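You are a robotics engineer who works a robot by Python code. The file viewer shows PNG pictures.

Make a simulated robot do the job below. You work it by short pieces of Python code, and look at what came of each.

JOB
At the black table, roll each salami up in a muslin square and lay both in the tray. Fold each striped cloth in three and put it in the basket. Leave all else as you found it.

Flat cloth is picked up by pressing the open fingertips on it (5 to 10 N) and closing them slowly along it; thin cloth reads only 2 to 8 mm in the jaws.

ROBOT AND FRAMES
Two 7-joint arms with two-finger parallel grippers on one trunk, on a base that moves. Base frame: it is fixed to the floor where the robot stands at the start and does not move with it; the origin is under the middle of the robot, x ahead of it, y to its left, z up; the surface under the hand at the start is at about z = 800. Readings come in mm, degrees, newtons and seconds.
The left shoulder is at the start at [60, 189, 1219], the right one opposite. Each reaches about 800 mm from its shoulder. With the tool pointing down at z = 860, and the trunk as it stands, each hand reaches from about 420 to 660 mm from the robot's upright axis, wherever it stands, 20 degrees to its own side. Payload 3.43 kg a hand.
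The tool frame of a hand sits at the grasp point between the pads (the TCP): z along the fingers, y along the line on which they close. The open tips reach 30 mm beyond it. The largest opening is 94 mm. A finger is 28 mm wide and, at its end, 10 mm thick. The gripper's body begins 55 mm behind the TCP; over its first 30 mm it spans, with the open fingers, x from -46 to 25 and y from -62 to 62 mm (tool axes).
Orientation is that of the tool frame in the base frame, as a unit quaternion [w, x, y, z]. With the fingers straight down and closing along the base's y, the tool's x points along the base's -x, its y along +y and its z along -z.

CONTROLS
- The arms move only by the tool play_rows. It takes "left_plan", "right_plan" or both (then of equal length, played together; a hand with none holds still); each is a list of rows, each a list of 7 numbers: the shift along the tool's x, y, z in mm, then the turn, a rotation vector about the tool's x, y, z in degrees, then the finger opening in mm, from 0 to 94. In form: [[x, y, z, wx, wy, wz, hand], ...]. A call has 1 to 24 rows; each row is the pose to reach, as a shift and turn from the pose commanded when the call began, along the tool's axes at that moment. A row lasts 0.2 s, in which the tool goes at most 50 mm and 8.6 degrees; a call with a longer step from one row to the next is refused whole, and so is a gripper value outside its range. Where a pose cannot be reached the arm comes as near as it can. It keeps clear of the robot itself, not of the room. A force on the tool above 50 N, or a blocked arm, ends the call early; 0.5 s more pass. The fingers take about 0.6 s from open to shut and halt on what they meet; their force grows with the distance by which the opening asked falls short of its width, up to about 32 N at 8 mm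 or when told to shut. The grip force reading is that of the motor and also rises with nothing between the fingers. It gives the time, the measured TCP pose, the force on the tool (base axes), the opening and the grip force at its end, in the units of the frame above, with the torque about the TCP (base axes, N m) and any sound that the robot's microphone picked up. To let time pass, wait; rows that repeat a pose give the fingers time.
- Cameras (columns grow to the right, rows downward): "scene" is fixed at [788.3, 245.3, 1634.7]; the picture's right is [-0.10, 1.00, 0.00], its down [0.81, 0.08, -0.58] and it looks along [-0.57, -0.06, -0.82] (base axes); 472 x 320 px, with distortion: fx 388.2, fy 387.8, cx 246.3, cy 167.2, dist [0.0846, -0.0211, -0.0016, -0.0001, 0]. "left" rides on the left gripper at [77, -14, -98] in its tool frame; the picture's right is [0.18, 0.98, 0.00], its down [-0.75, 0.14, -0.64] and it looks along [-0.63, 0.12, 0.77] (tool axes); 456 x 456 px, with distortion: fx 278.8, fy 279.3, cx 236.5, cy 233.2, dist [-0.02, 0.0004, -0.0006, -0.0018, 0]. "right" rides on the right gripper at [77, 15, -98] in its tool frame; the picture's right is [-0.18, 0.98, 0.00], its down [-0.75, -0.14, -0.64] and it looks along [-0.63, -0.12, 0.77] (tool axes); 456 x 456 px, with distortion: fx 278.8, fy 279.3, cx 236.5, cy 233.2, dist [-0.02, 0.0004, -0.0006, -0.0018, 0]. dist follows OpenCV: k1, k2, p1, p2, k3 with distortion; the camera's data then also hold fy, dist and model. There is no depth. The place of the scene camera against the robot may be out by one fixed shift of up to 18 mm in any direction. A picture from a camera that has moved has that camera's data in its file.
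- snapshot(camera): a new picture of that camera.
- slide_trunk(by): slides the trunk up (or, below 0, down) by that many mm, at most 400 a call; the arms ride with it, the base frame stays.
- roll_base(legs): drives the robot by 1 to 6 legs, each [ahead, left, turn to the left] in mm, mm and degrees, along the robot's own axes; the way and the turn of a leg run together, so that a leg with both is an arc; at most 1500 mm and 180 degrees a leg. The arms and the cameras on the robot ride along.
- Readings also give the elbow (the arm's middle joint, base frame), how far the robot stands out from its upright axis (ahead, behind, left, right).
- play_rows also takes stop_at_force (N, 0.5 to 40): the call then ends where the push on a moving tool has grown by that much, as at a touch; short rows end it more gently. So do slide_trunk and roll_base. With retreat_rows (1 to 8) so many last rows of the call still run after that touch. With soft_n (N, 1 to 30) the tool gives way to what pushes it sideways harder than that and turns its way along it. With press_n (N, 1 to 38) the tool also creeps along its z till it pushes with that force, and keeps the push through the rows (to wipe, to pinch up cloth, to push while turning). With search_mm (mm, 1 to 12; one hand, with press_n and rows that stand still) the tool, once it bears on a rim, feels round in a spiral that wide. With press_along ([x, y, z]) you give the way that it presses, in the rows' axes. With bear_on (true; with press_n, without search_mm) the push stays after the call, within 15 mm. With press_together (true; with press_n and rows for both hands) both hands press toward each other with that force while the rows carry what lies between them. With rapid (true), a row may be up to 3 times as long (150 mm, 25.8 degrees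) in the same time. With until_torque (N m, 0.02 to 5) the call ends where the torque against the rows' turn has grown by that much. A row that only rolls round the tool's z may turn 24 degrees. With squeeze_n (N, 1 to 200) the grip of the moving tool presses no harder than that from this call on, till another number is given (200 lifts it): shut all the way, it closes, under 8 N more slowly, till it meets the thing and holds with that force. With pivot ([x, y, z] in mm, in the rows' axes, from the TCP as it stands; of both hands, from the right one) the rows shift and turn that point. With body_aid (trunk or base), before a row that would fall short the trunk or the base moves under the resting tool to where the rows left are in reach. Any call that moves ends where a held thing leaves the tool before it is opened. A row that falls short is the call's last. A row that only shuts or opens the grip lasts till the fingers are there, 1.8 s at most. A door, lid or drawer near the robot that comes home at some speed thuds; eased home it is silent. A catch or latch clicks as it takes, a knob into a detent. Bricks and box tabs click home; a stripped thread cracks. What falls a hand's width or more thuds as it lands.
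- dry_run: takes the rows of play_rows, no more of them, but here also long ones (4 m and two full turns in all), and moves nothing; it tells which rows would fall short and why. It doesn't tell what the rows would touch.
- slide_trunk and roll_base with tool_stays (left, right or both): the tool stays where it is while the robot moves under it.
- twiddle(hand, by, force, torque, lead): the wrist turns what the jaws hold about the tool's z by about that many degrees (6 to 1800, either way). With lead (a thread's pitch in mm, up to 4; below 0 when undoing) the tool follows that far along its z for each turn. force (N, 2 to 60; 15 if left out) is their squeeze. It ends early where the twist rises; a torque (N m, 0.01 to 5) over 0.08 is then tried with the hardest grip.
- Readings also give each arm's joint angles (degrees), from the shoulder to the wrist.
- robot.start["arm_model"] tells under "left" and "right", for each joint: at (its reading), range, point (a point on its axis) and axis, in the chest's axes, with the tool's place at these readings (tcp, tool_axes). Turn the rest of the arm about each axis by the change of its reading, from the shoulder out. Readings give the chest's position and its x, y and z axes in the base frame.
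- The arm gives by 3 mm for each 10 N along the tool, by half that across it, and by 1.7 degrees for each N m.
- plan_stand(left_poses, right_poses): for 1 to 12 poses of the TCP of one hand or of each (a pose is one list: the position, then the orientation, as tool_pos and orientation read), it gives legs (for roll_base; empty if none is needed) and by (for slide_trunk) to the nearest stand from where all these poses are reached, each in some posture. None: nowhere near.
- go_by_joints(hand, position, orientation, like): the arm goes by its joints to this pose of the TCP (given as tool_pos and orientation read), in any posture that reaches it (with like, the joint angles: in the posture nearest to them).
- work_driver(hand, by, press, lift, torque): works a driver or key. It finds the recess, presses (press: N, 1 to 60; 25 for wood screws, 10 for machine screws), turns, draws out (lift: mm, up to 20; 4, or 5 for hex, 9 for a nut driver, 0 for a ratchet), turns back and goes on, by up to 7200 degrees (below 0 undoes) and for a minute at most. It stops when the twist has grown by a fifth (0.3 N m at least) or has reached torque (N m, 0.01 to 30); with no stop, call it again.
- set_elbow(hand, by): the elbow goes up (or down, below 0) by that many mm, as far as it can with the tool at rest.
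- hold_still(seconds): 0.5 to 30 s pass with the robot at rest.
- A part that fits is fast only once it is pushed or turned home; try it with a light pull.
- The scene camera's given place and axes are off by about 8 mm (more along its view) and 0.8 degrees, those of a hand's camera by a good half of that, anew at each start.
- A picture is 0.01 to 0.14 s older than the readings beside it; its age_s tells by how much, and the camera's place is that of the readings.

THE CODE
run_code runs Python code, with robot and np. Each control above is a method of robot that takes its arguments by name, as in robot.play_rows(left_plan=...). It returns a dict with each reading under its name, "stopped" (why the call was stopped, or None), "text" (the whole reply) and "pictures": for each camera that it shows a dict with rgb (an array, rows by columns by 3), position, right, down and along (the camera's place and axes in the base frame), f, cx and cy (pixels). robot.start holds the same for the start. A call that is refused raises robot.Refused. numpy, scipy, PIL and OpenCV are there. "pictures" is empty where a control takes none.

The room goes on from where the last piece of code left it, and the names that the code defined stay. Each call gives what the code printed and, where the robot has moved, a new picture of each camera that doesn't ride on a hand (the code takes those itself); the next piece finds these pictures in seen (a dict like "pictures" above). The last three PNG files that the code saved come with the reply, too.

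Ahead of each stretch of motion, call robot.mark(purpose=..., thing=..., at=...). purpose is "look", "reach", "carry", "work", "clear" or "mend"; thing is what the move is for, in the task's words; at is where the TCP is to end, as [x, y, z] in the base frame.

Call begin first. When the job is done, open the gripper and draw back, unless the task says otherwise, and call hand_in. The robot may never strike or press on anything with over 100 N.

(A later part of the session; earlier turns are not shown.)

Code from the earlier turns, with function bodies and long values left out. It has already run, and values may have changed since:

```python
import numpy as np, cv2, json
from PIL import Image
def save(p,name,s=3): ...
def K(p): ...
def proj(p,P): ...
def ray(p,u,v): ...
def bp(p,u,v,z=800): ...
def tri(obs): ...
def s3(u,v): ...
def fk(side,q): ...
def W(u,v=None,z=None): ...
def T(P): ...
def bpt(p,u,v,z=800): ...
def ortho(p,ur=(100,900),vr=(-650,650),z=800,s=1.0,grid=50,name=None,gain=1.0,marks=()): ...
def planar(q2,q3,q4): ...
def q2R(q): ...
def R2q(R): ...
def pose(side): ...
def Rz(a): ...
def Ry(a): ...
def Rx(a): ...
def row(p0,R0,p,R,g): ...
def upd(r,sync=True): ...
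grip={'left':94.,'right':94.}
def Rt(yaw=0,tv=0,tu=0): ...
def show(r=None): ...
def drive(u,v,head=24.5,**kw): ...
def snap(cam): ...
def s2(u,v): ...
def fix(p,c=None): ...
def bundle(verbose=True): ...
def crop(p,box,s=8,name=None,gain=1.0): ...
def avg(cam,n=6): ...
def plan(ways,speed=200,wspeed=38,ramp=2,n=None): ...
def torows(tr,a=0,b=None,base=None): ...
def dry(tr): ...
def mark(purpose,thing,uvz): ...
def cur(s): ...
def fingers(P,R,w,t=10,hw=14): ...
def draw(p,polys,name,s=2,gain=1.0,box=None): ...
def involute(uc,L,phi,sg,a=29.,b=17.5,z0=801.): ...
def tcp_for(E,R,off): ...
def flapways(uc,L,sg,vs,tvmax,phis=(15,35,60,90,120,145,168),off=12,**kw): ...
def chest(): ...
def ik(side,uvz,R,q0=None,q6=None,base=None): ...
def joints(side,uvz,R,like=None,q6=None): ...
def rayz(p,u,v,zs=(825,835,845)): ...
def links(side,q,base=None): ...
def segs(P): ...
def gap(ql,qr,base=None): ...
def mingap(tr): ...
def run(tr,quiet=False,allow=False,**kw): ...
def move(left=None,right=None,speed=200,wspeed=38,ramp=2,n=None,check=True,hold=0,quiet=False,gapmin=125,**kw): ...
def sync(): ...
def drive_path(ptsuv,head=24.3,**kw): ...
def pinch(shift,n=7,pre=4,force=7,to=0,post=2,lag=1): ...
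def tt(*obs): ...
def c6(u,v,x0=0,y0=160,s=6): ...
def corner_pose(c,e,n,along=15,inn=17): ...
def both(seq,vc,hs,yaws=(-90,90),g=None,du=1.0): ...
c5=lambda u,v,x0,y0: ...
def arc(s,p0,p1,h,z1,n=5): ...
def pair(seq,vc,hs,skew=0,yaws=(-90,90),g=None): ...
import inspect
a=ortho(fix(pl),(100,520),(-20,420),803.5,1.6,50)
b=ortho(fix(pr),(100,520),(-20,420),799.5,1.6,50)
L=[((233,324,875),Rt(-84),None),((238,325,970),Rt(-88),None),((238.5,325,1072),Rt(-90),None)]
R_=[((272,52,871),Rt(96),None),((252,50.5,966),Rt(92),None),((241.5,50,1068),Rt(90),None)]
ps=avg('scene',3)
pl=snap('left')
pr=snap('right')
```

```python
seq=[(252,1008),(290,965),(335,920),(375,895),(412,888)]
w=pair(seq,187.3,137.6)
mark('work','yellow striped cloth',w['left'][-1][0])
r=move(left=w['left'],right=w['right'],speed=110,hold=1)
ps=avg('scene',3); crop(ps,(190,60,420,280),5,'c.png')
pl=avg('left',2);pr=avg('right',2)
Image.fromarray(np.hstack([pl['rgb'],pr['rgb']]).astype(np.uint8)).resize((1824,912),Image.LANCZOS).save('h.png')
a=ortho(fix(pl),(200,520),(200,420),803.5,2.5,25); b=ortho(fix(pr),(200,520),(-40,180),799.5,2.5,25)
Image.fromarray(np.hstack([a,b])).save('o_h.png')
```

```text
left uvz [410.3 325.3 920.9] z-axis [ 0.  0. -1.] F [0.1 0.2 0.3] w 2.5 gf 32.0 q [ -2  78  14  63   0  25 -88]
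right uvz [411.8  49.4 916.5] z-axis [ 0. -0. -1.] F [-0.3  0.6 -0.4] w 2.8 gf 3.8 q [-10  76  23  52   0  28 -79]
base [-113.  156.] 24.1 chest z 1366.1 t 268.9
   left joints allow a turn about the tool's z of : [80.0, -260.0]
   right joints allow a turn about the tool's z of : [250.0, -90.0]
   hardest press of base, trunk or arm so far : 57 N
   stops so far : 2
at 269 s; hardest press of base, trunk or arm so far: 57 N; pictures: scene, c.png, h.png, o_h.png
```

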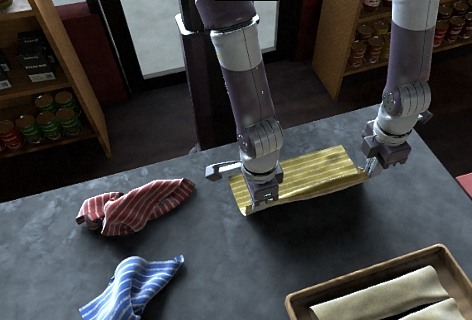

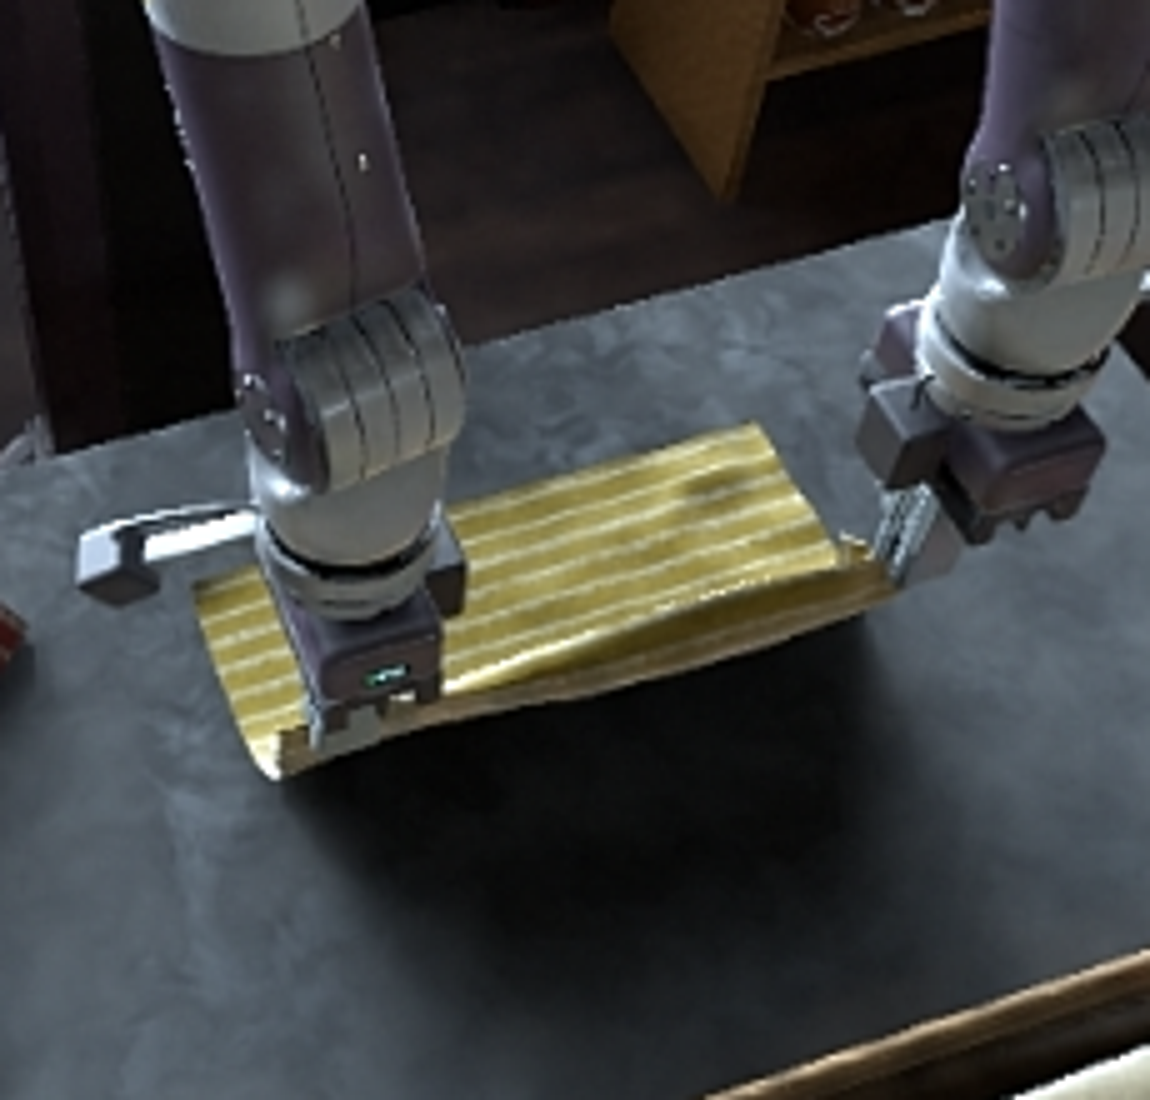

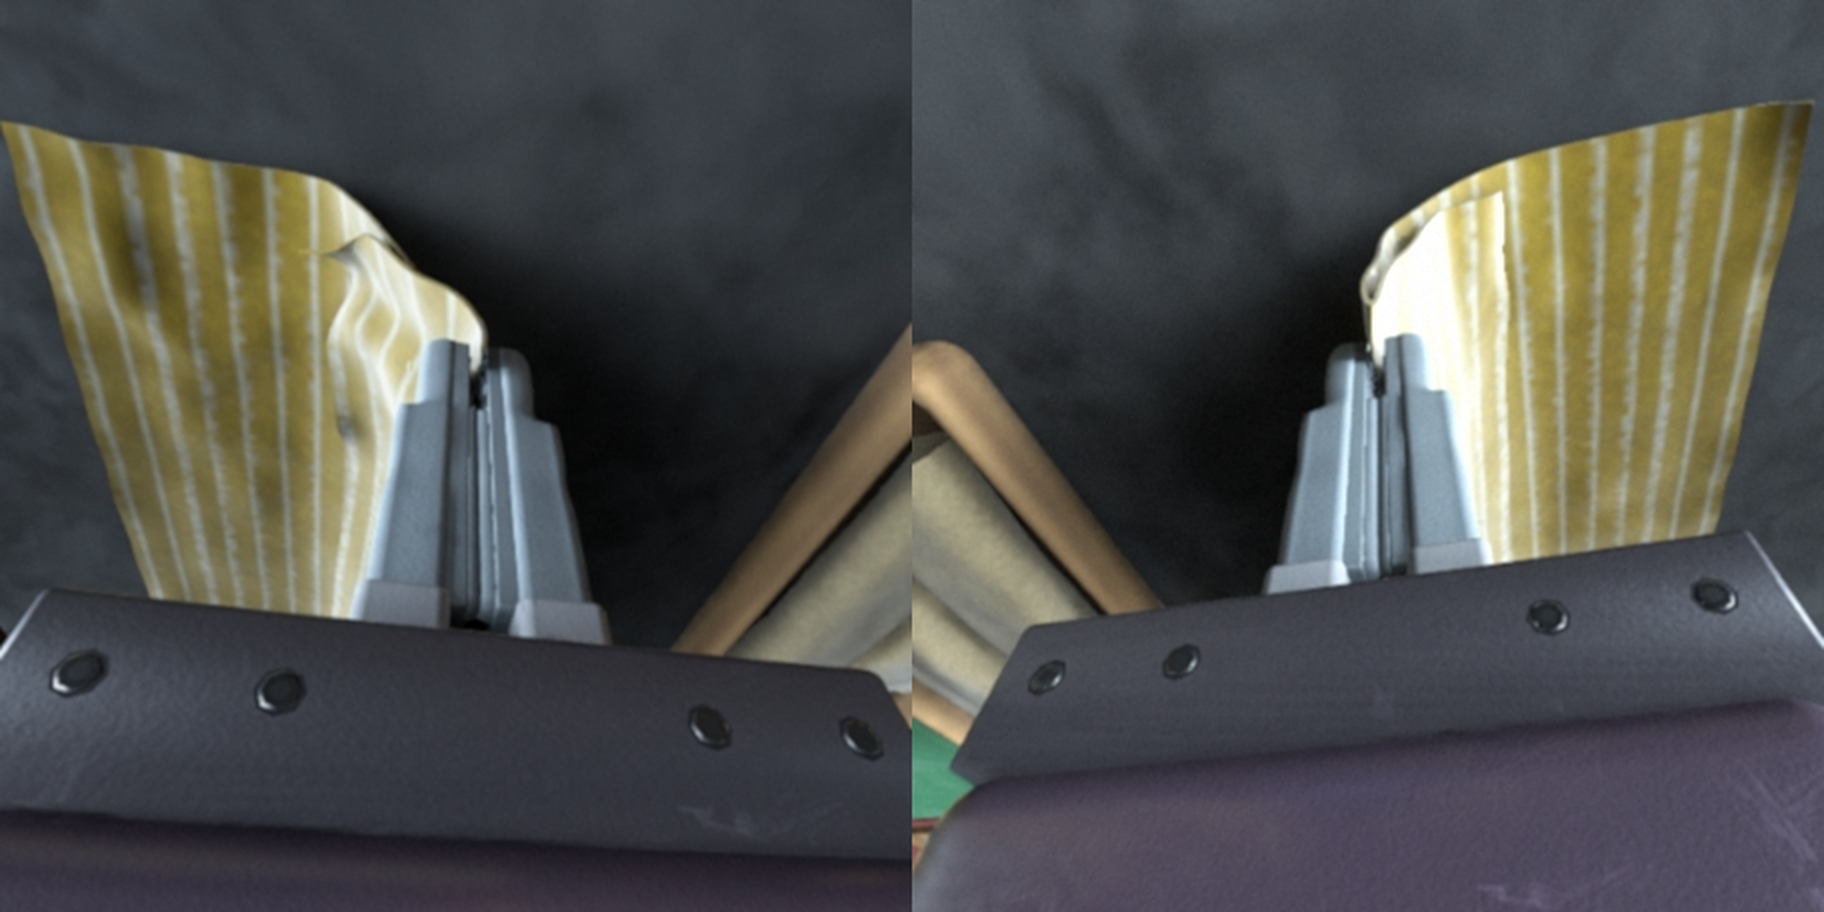

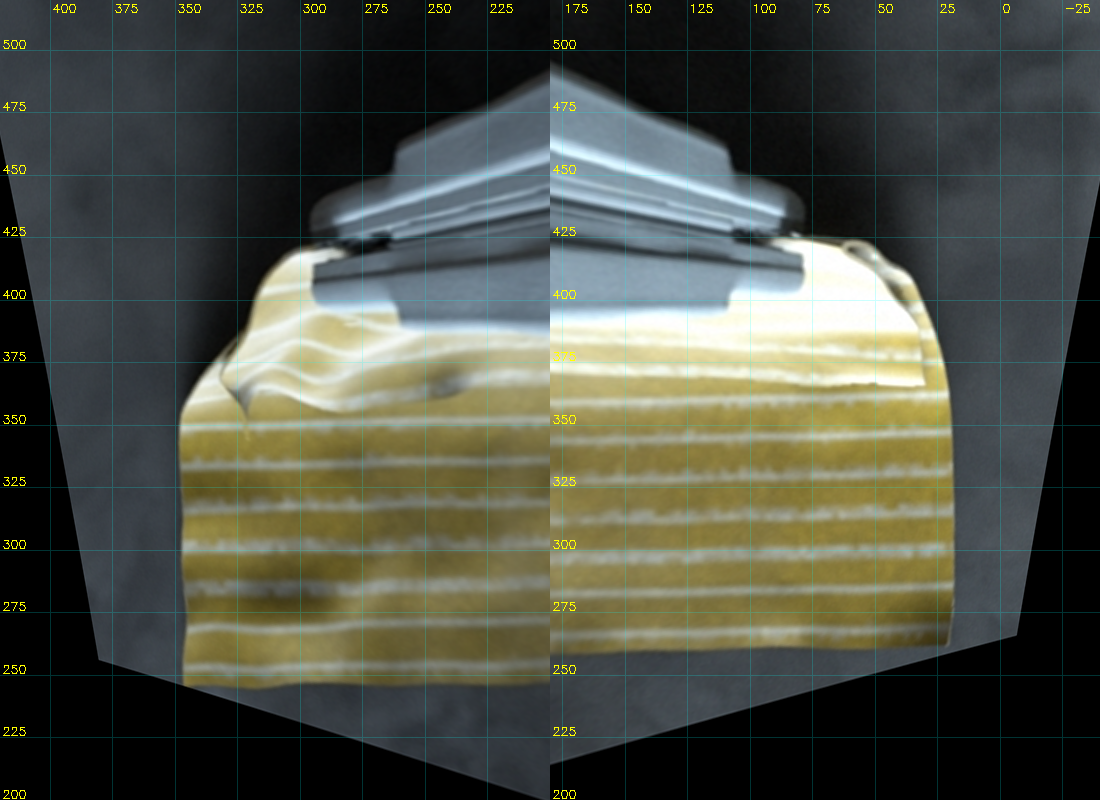

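```python
def fold_back(u0L,u0R,vL,vR,eL=17,eR=20,tail=None):
    seq=[(135,888),(112,884),(90,872),(62,849),(36,824),(20,808)]
    L=[((u0L+d+(eL-20)*i/5,vL,z+30+2),Rt(-90),None) for i,(d,z) in enumerate(seq)]
    R=[((u0R+d+(eR-20)*i/5,vR,z+30-2),Rt(90),None) for i,(d,z) in enumerate(seq)]
    return L,R
L,R_=fold_back(246,262,324.8,49.7)
mark('work','yellow striped cloth',L[-1][0])
r=move(left=L,right=R_,speed=80,hold=1)
ps=avg('scene',3); crop(ps,(190,60,420,280),5,'c.png')
pl=avg('left',2);pr=avg('right',2)
Image.fromarray(np.hstack([pl['rgb'],pr['rgb']]).astype(np.uint8)).resize((1824,912),Image.LANCZOS).save('h.png')
a=ortho(fix(pl),(200,440),(240,400),805.5,3,25); b=ortho(fix(pr),(200,440),(-20,140),801.5,3,25)
Image.fromarray(np.hstack([a,b])).save('o_h.png')
```

```text
left uvz [264.8 324.8 842.4] z-axis [ 0.01  0.   -1.  ] F [ 0.7 -0.5  7.4] w 2.5 gf 32.1 q [ -4  79  26  80   2  -5 -89]
right uvz [280.8  48.7 836.7] z-axis [ 0.01  0.   -1.  ] F [-0.3  0.7  0.3] w 2.8 gf 4.1 q [-14  75  38  63   2   3 -78]
base [-113.  156.] 24.1 chest z 1362.4 t 271.8
   left joints allow a turn about the tool's z of : [80.0, -360.0]
   right joints allow a turn about the tool's z of : [360.0, -260.0]
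   hardest press of base, trunk or arm so far : 57 N
   stops so far : 2
at 272 s; hardest press of base, trunk or arm so far: 57 N; pictures: scene, c.png, h.png, o_h.png
```

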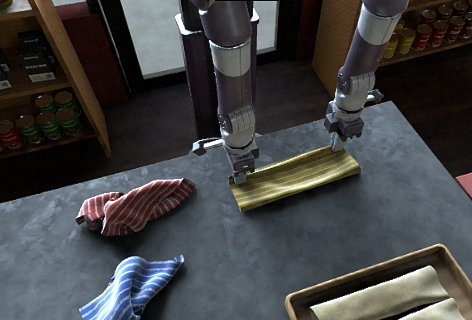

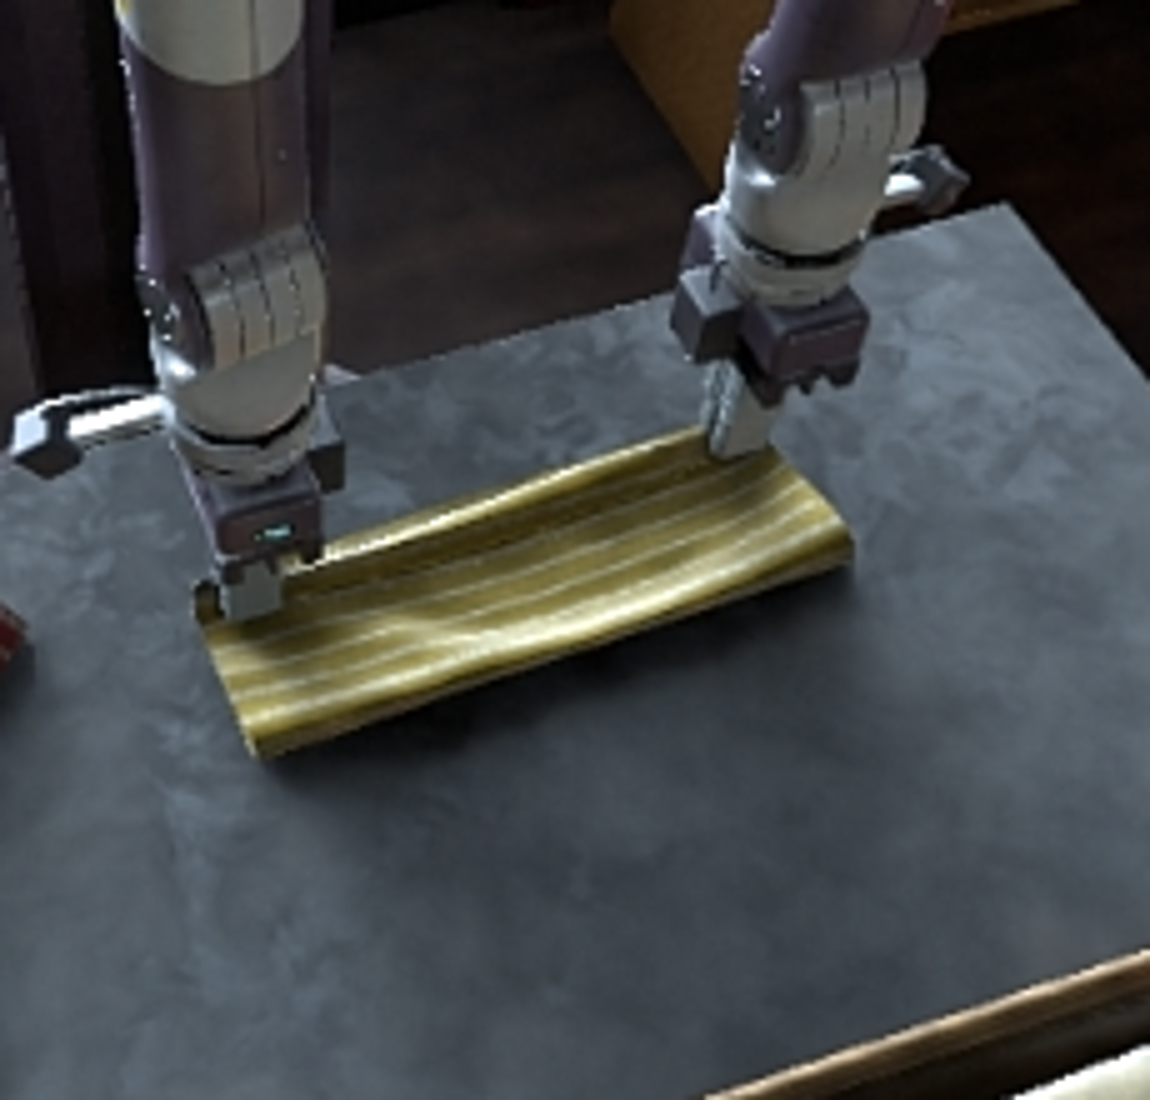

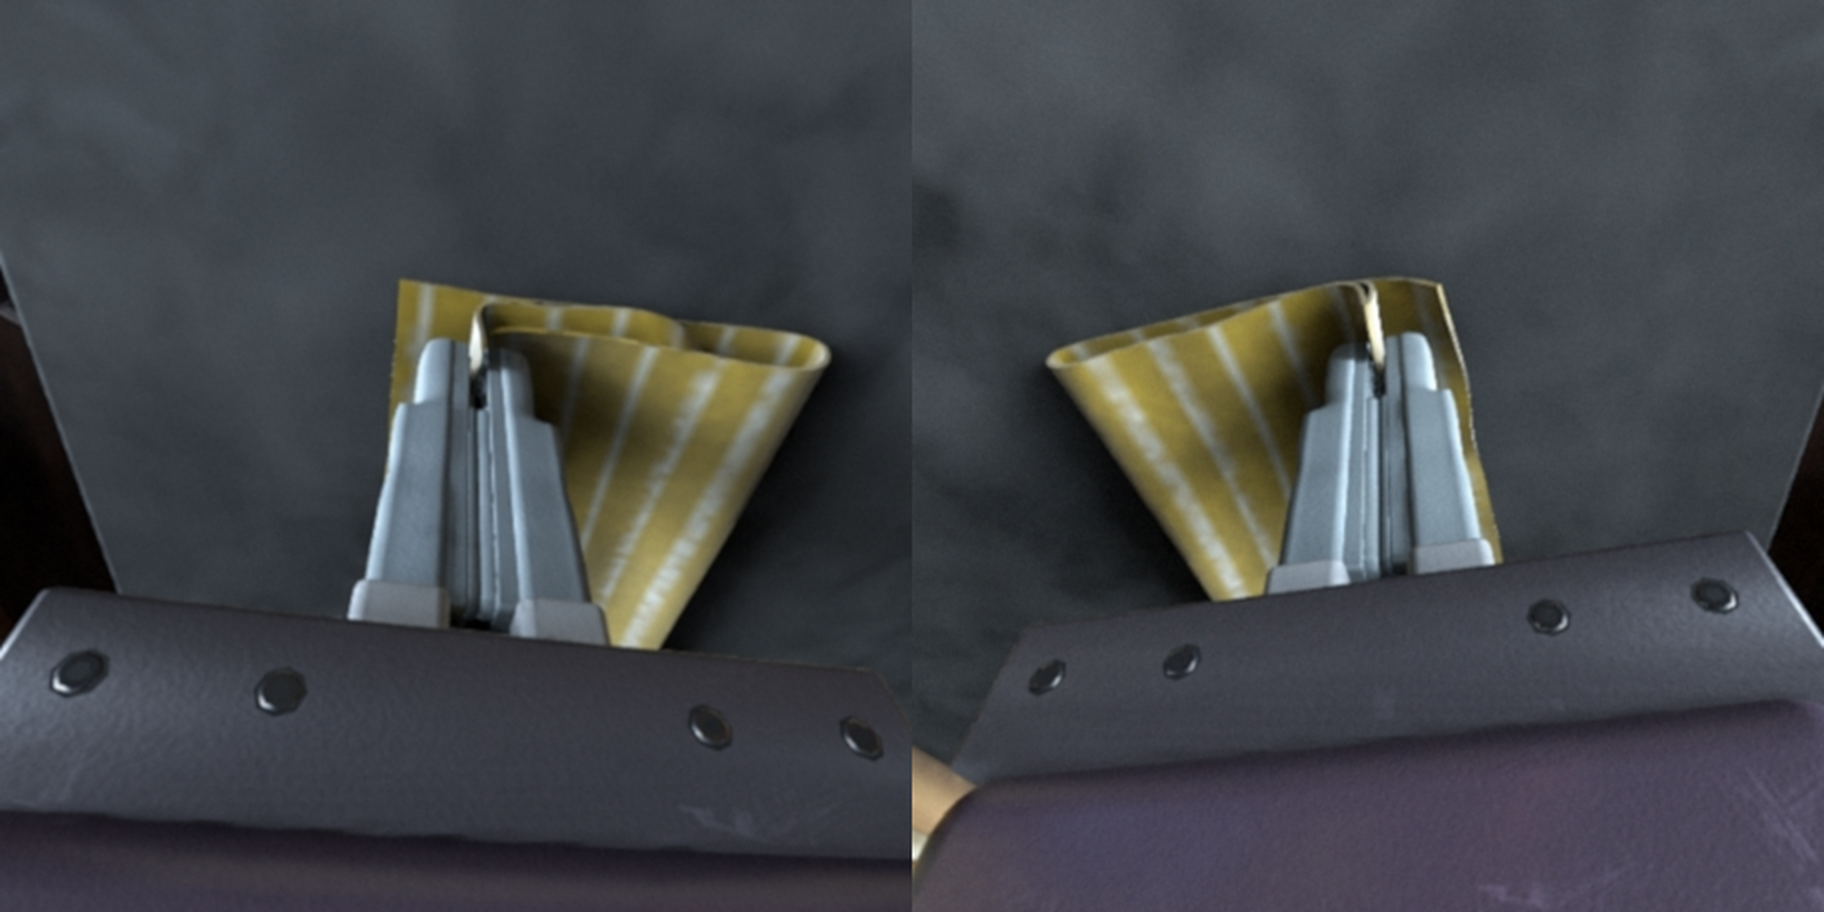

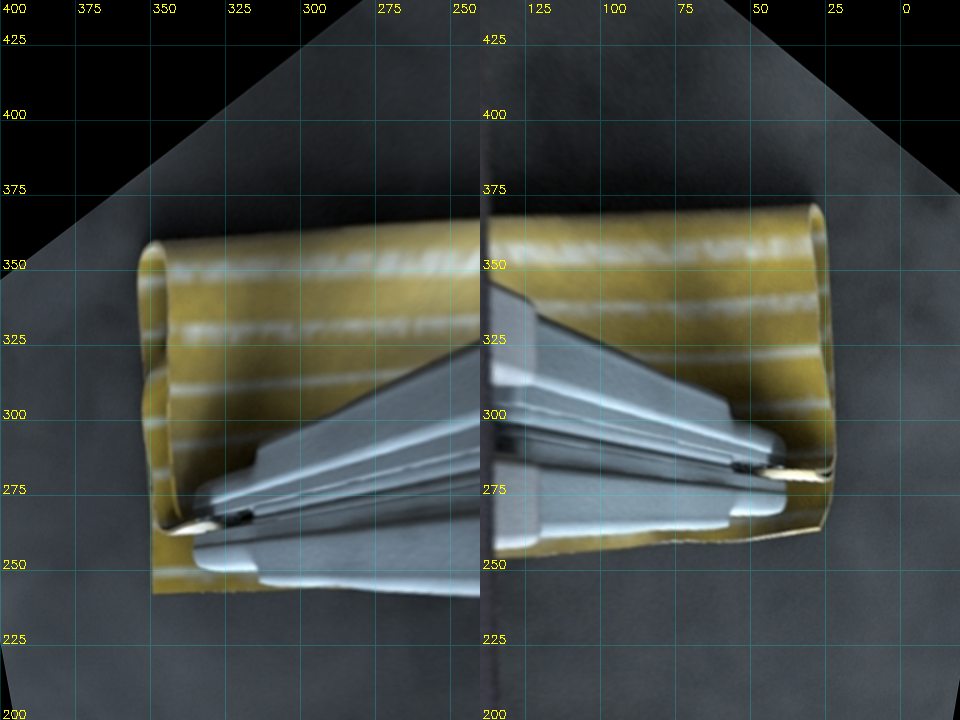

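```python
pl=avg('left',6);pr=avg('right',6)
a=crop(pl,(190,125,425,215),7,gain=1.3); b=crop(pr,(55,125,290,215),7,gain=1.3)
Image.fromarray(np.vstack([np.asarray(a),np.asarray(b)])).save('c.png')
```

```text
at 272 s; hardest press of base, trunk or arm so far: 57 N; pictures: c.png
```

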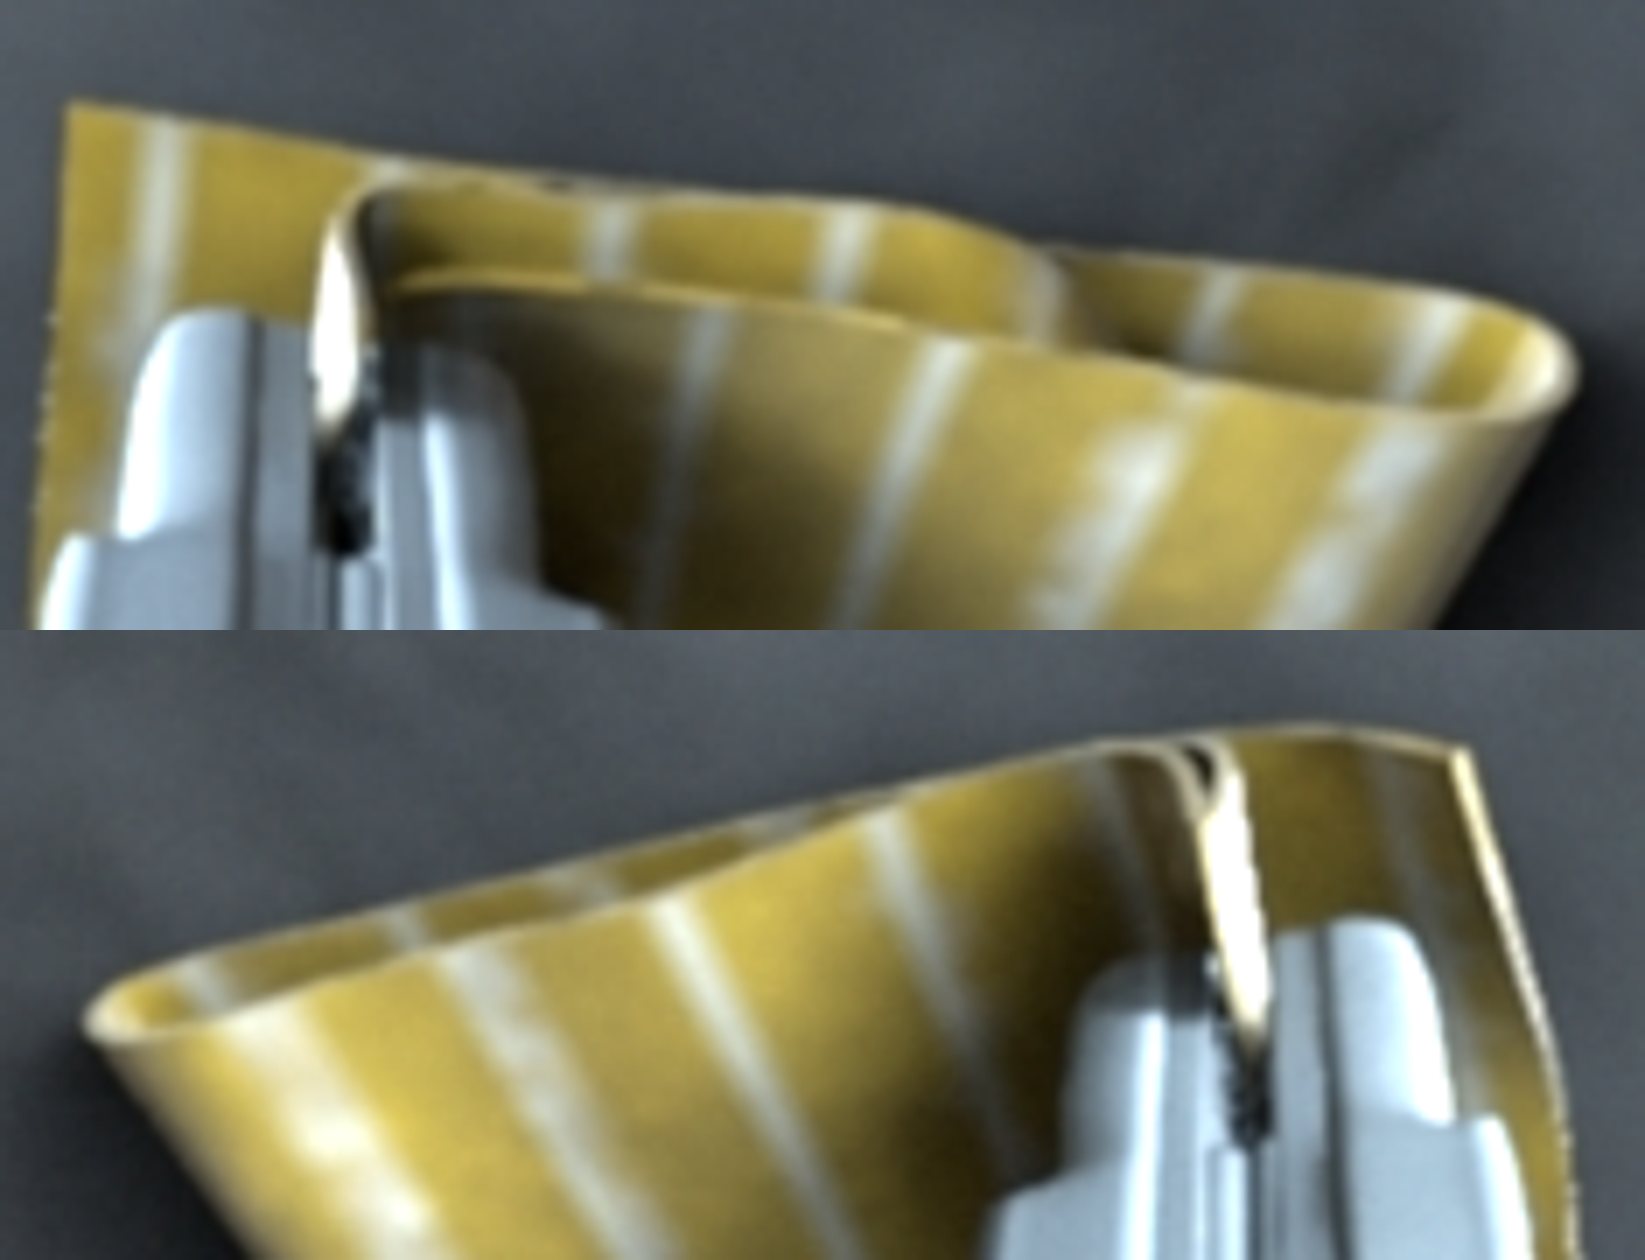

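```python
def way2(seq,u0L,u0R,vL,vR,g=None):
    L=[((u0L+w[0],vL,w[1]+30+2),Rt(-90),w[2] if len(w)>2 else g) for w in seq]
    R=[((u0R+w[0],vR,w[1]+30-2),Rt(90),w[2] if len(w)>2 else g) for w in seq]
    return L,R
L,R_=way2([(38,845),(60,882),(82,903)],245,260,324.8,49.7)
mark('mend','yellow striped cloth',L[-1][0])
r=move(left=L,right=R_,speed=90,hold=2)
def hands(n=2,name='h.png',box=None,s=2):
    global pl,pr
    pl=avg('left',n);pr=avg('right',n)
    if box is None: Image.fromarray(np.hstack([pl['rgb'],pr['rgb']]).astype(np.uint8)).resize((912*s,456*s),Image.LANCZOS).save(name)
    else: Image.fromarray(np.hstack([np.asarray(crop(pl,box,s)),np.asarray(crop(pr,box,s))])).save(name)
hands(3,box=(90,40,370,280),s=3)
ps=avg('scene',3); crop(ps,(190,60,420,280),5,'c.png')
```

```text
left uvz [327.1 325.1 935.6] z-axis [ 0.  0. -1.] F [-0.2 -0.   0.3] w 2.5 gf 31.8 q [ -3  66  20  86  -1   8 -87]
right uvz [340.3  49.1 931.4] z-axis [ 0.01  0.   -1.  ] F [-0.5  0.8 -0.4] w 2.8 gf 4.4 q [-12  61  35  70   0  14 -78]
base [-113.  156.] 24.1 chest z 1362.4 t 274.5
   left_mean force : [-0.26, 0.18, 0.4]
   right_mean force : [-0.71, 0.41, -0.27]
   left joints allow a turn about the tool's z of : [80.0, -260.0]
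   right joints allow a turn about the tool's z of : [250.0, -90.0]
   hardest press of base, trunk or arm so far : 57 N
   stops so far : 2
at 276 s; hardest press of base, trunk or arm so far: 57 N; pictures: scene, h.png, c.png
```

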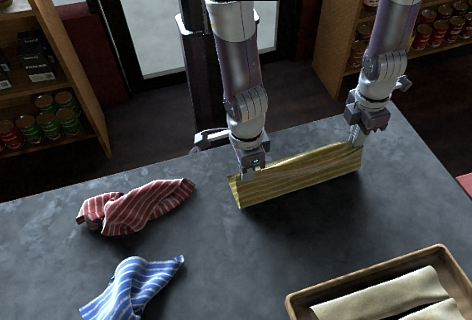

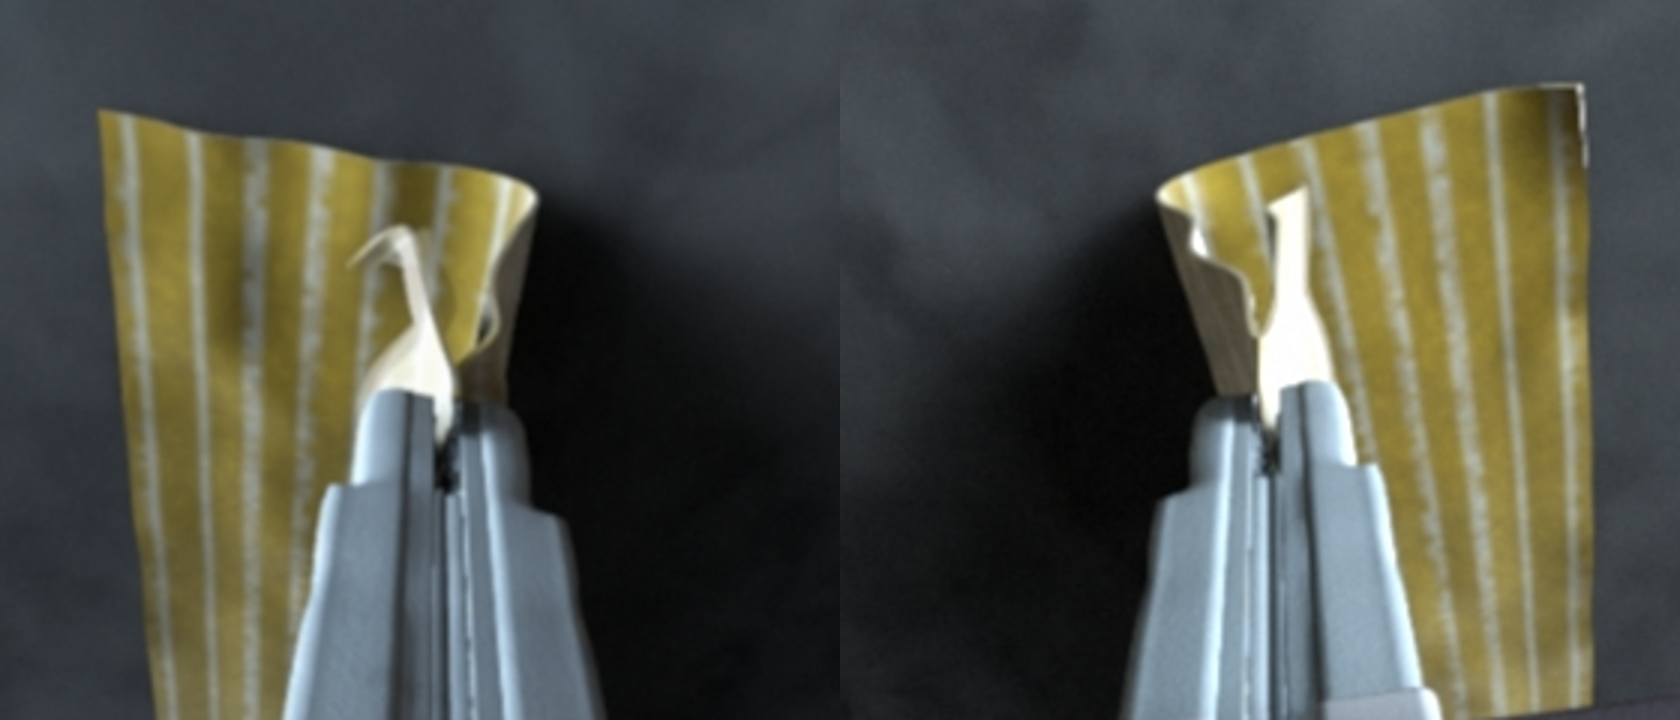

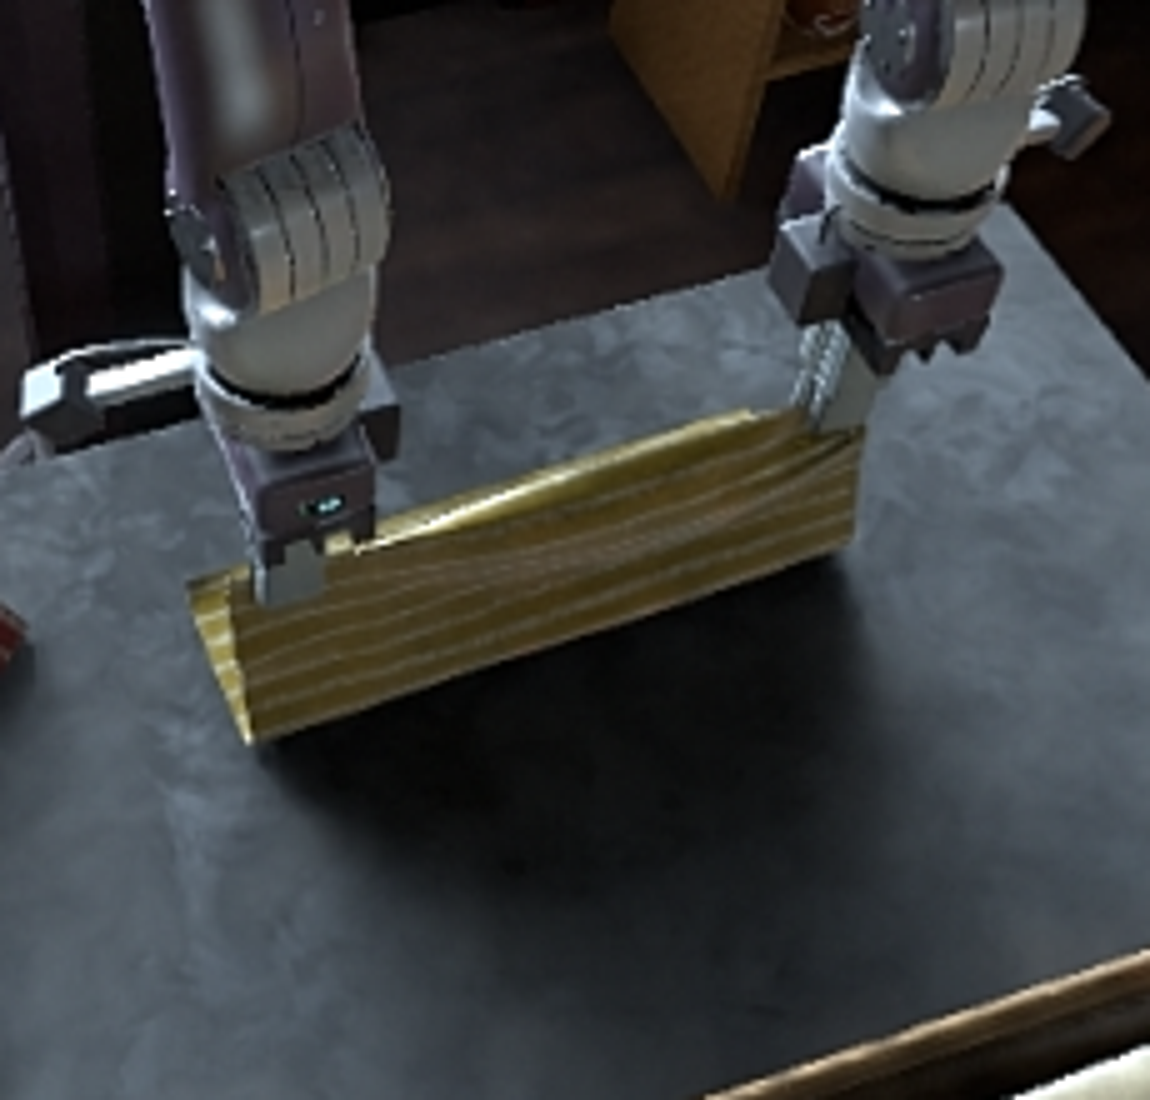

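```python
L,R_=way2([(98,900),(104,894),(88,886),(66,879),(50,871)],245,260,324.8,49.7)
mark('mend','yellow striped cloth',L[-1][0])
r=move(left=L,right=R_,speed=60,ramp=1)
hands(3,box=(90,40,370,280),s=3)
ps=avg('scene',3); crop(ps,(190,60,420,280),5,'c.png')
```

```text
left uvz [294.7 325.  903.1] z-axis [ 0.  0. -1.] F [-0.3  0.   0.4] w 2.5 gf 31.8 q [ -3  68  24  86  -3   1 -84]
right uvz [308.7  49.1 900. ] z-axis [ 0.01  0.   -1.  ] F [-0.3  0.9 -0.3] w 2.8 gf 4.1 q [-13  63  38  70   0   8 -77]
base [-113.  156.] 24.1 chest z 1362.4 t 278.2
   left joints allow a turn about the tool's z of : [250.0, -360.0]
   right joints allow a turn about the tool's z of : [250.0, -90.0]
   hardest press of base, trunk or arm so far : 57 N
   stops so far : 2
at 278 s; hardest press of base, trunk or arm so far: 57 N; pictures: scene, h.png, c.png
```

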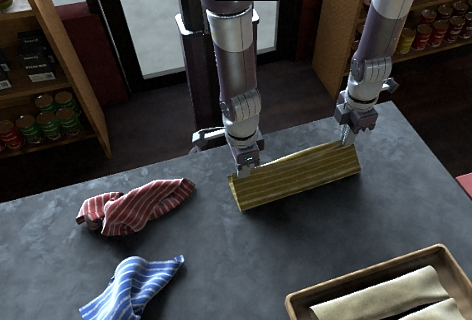

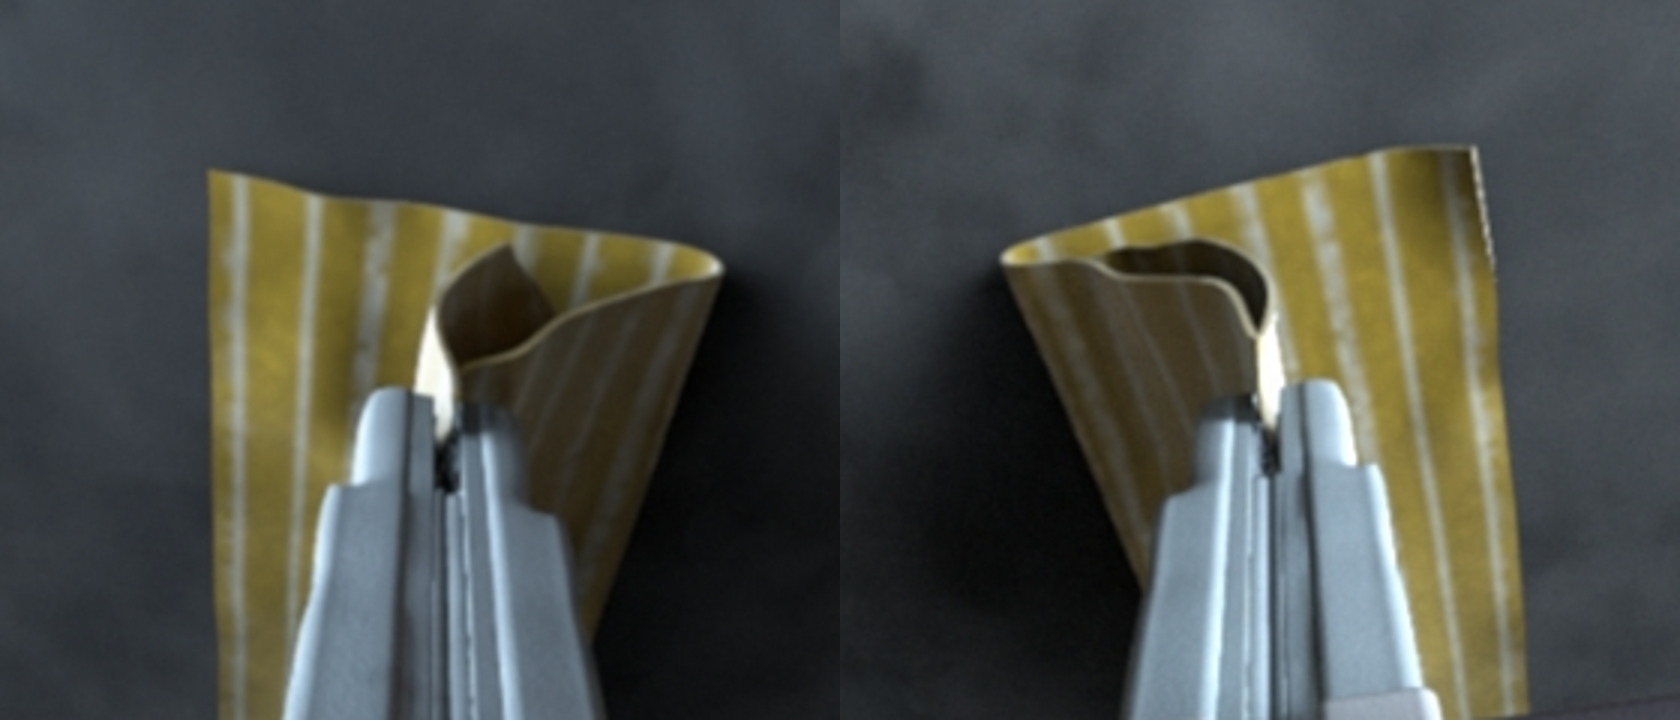

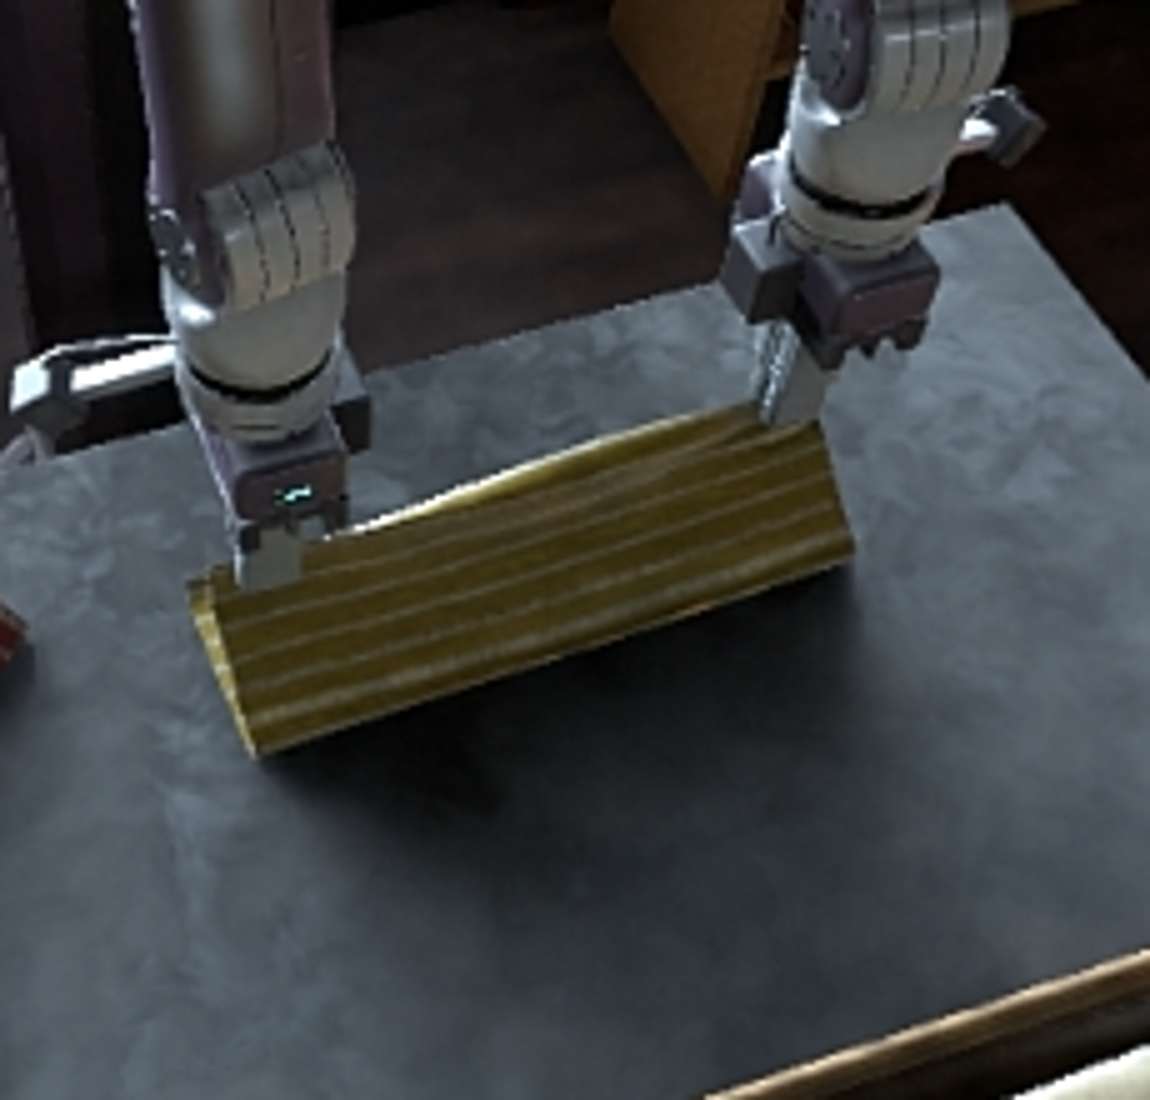

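```python
L,R_=way2([(33,854),(20,830),(14,811)],245,262,324.8,49.7)
mark('work','yellow striped cloth',L[-1][0])
r=move(left=L,right=R_,speed=60,ramp=1)
hands(3,box=(50,90,430,280),s=2)
ps=avg('scene',3); crop(ps,(190,60,420,280),5,'c.png')
a=crop(pl,(190,125,440,215),7,gain=1.3); b=crop(pr,(40,125,290,215),7,gain=1.3)
Image.fromarray(np.vstack([np.asarray(a),np.asarray(b)])).save('h.png')
```

```text
left uvz [259.7 324.7 844. ] z-axis [ 0.  0. -1.] F [-0.1  0.3  1.8] w 2.5 gf 31.6 q [ -4  67  51  61   2   1 -88]
right uvz [274.7  49.3 839.7] z-axis [ 0.01  0.   -1.  ] F [-0.5  0.2  0.2] w 2.8 gf 4.2 q [-14  74  40  64   3   2 -79]
base [-113.  156.] 24.1 chest z 1363.6 t 280.3
   left joints allow a turn about the tool's z of : [250.0, -360.0]
   right joints allow a turn about the tool's z of : [360.0, -260.0]
   hardest press of base, trunk or arm so far : 57 N
   stops so far : 2
at 280 s; hardest press of base, trunk or arm so far: 57 N; pictures: scene, c.png, h.png
```

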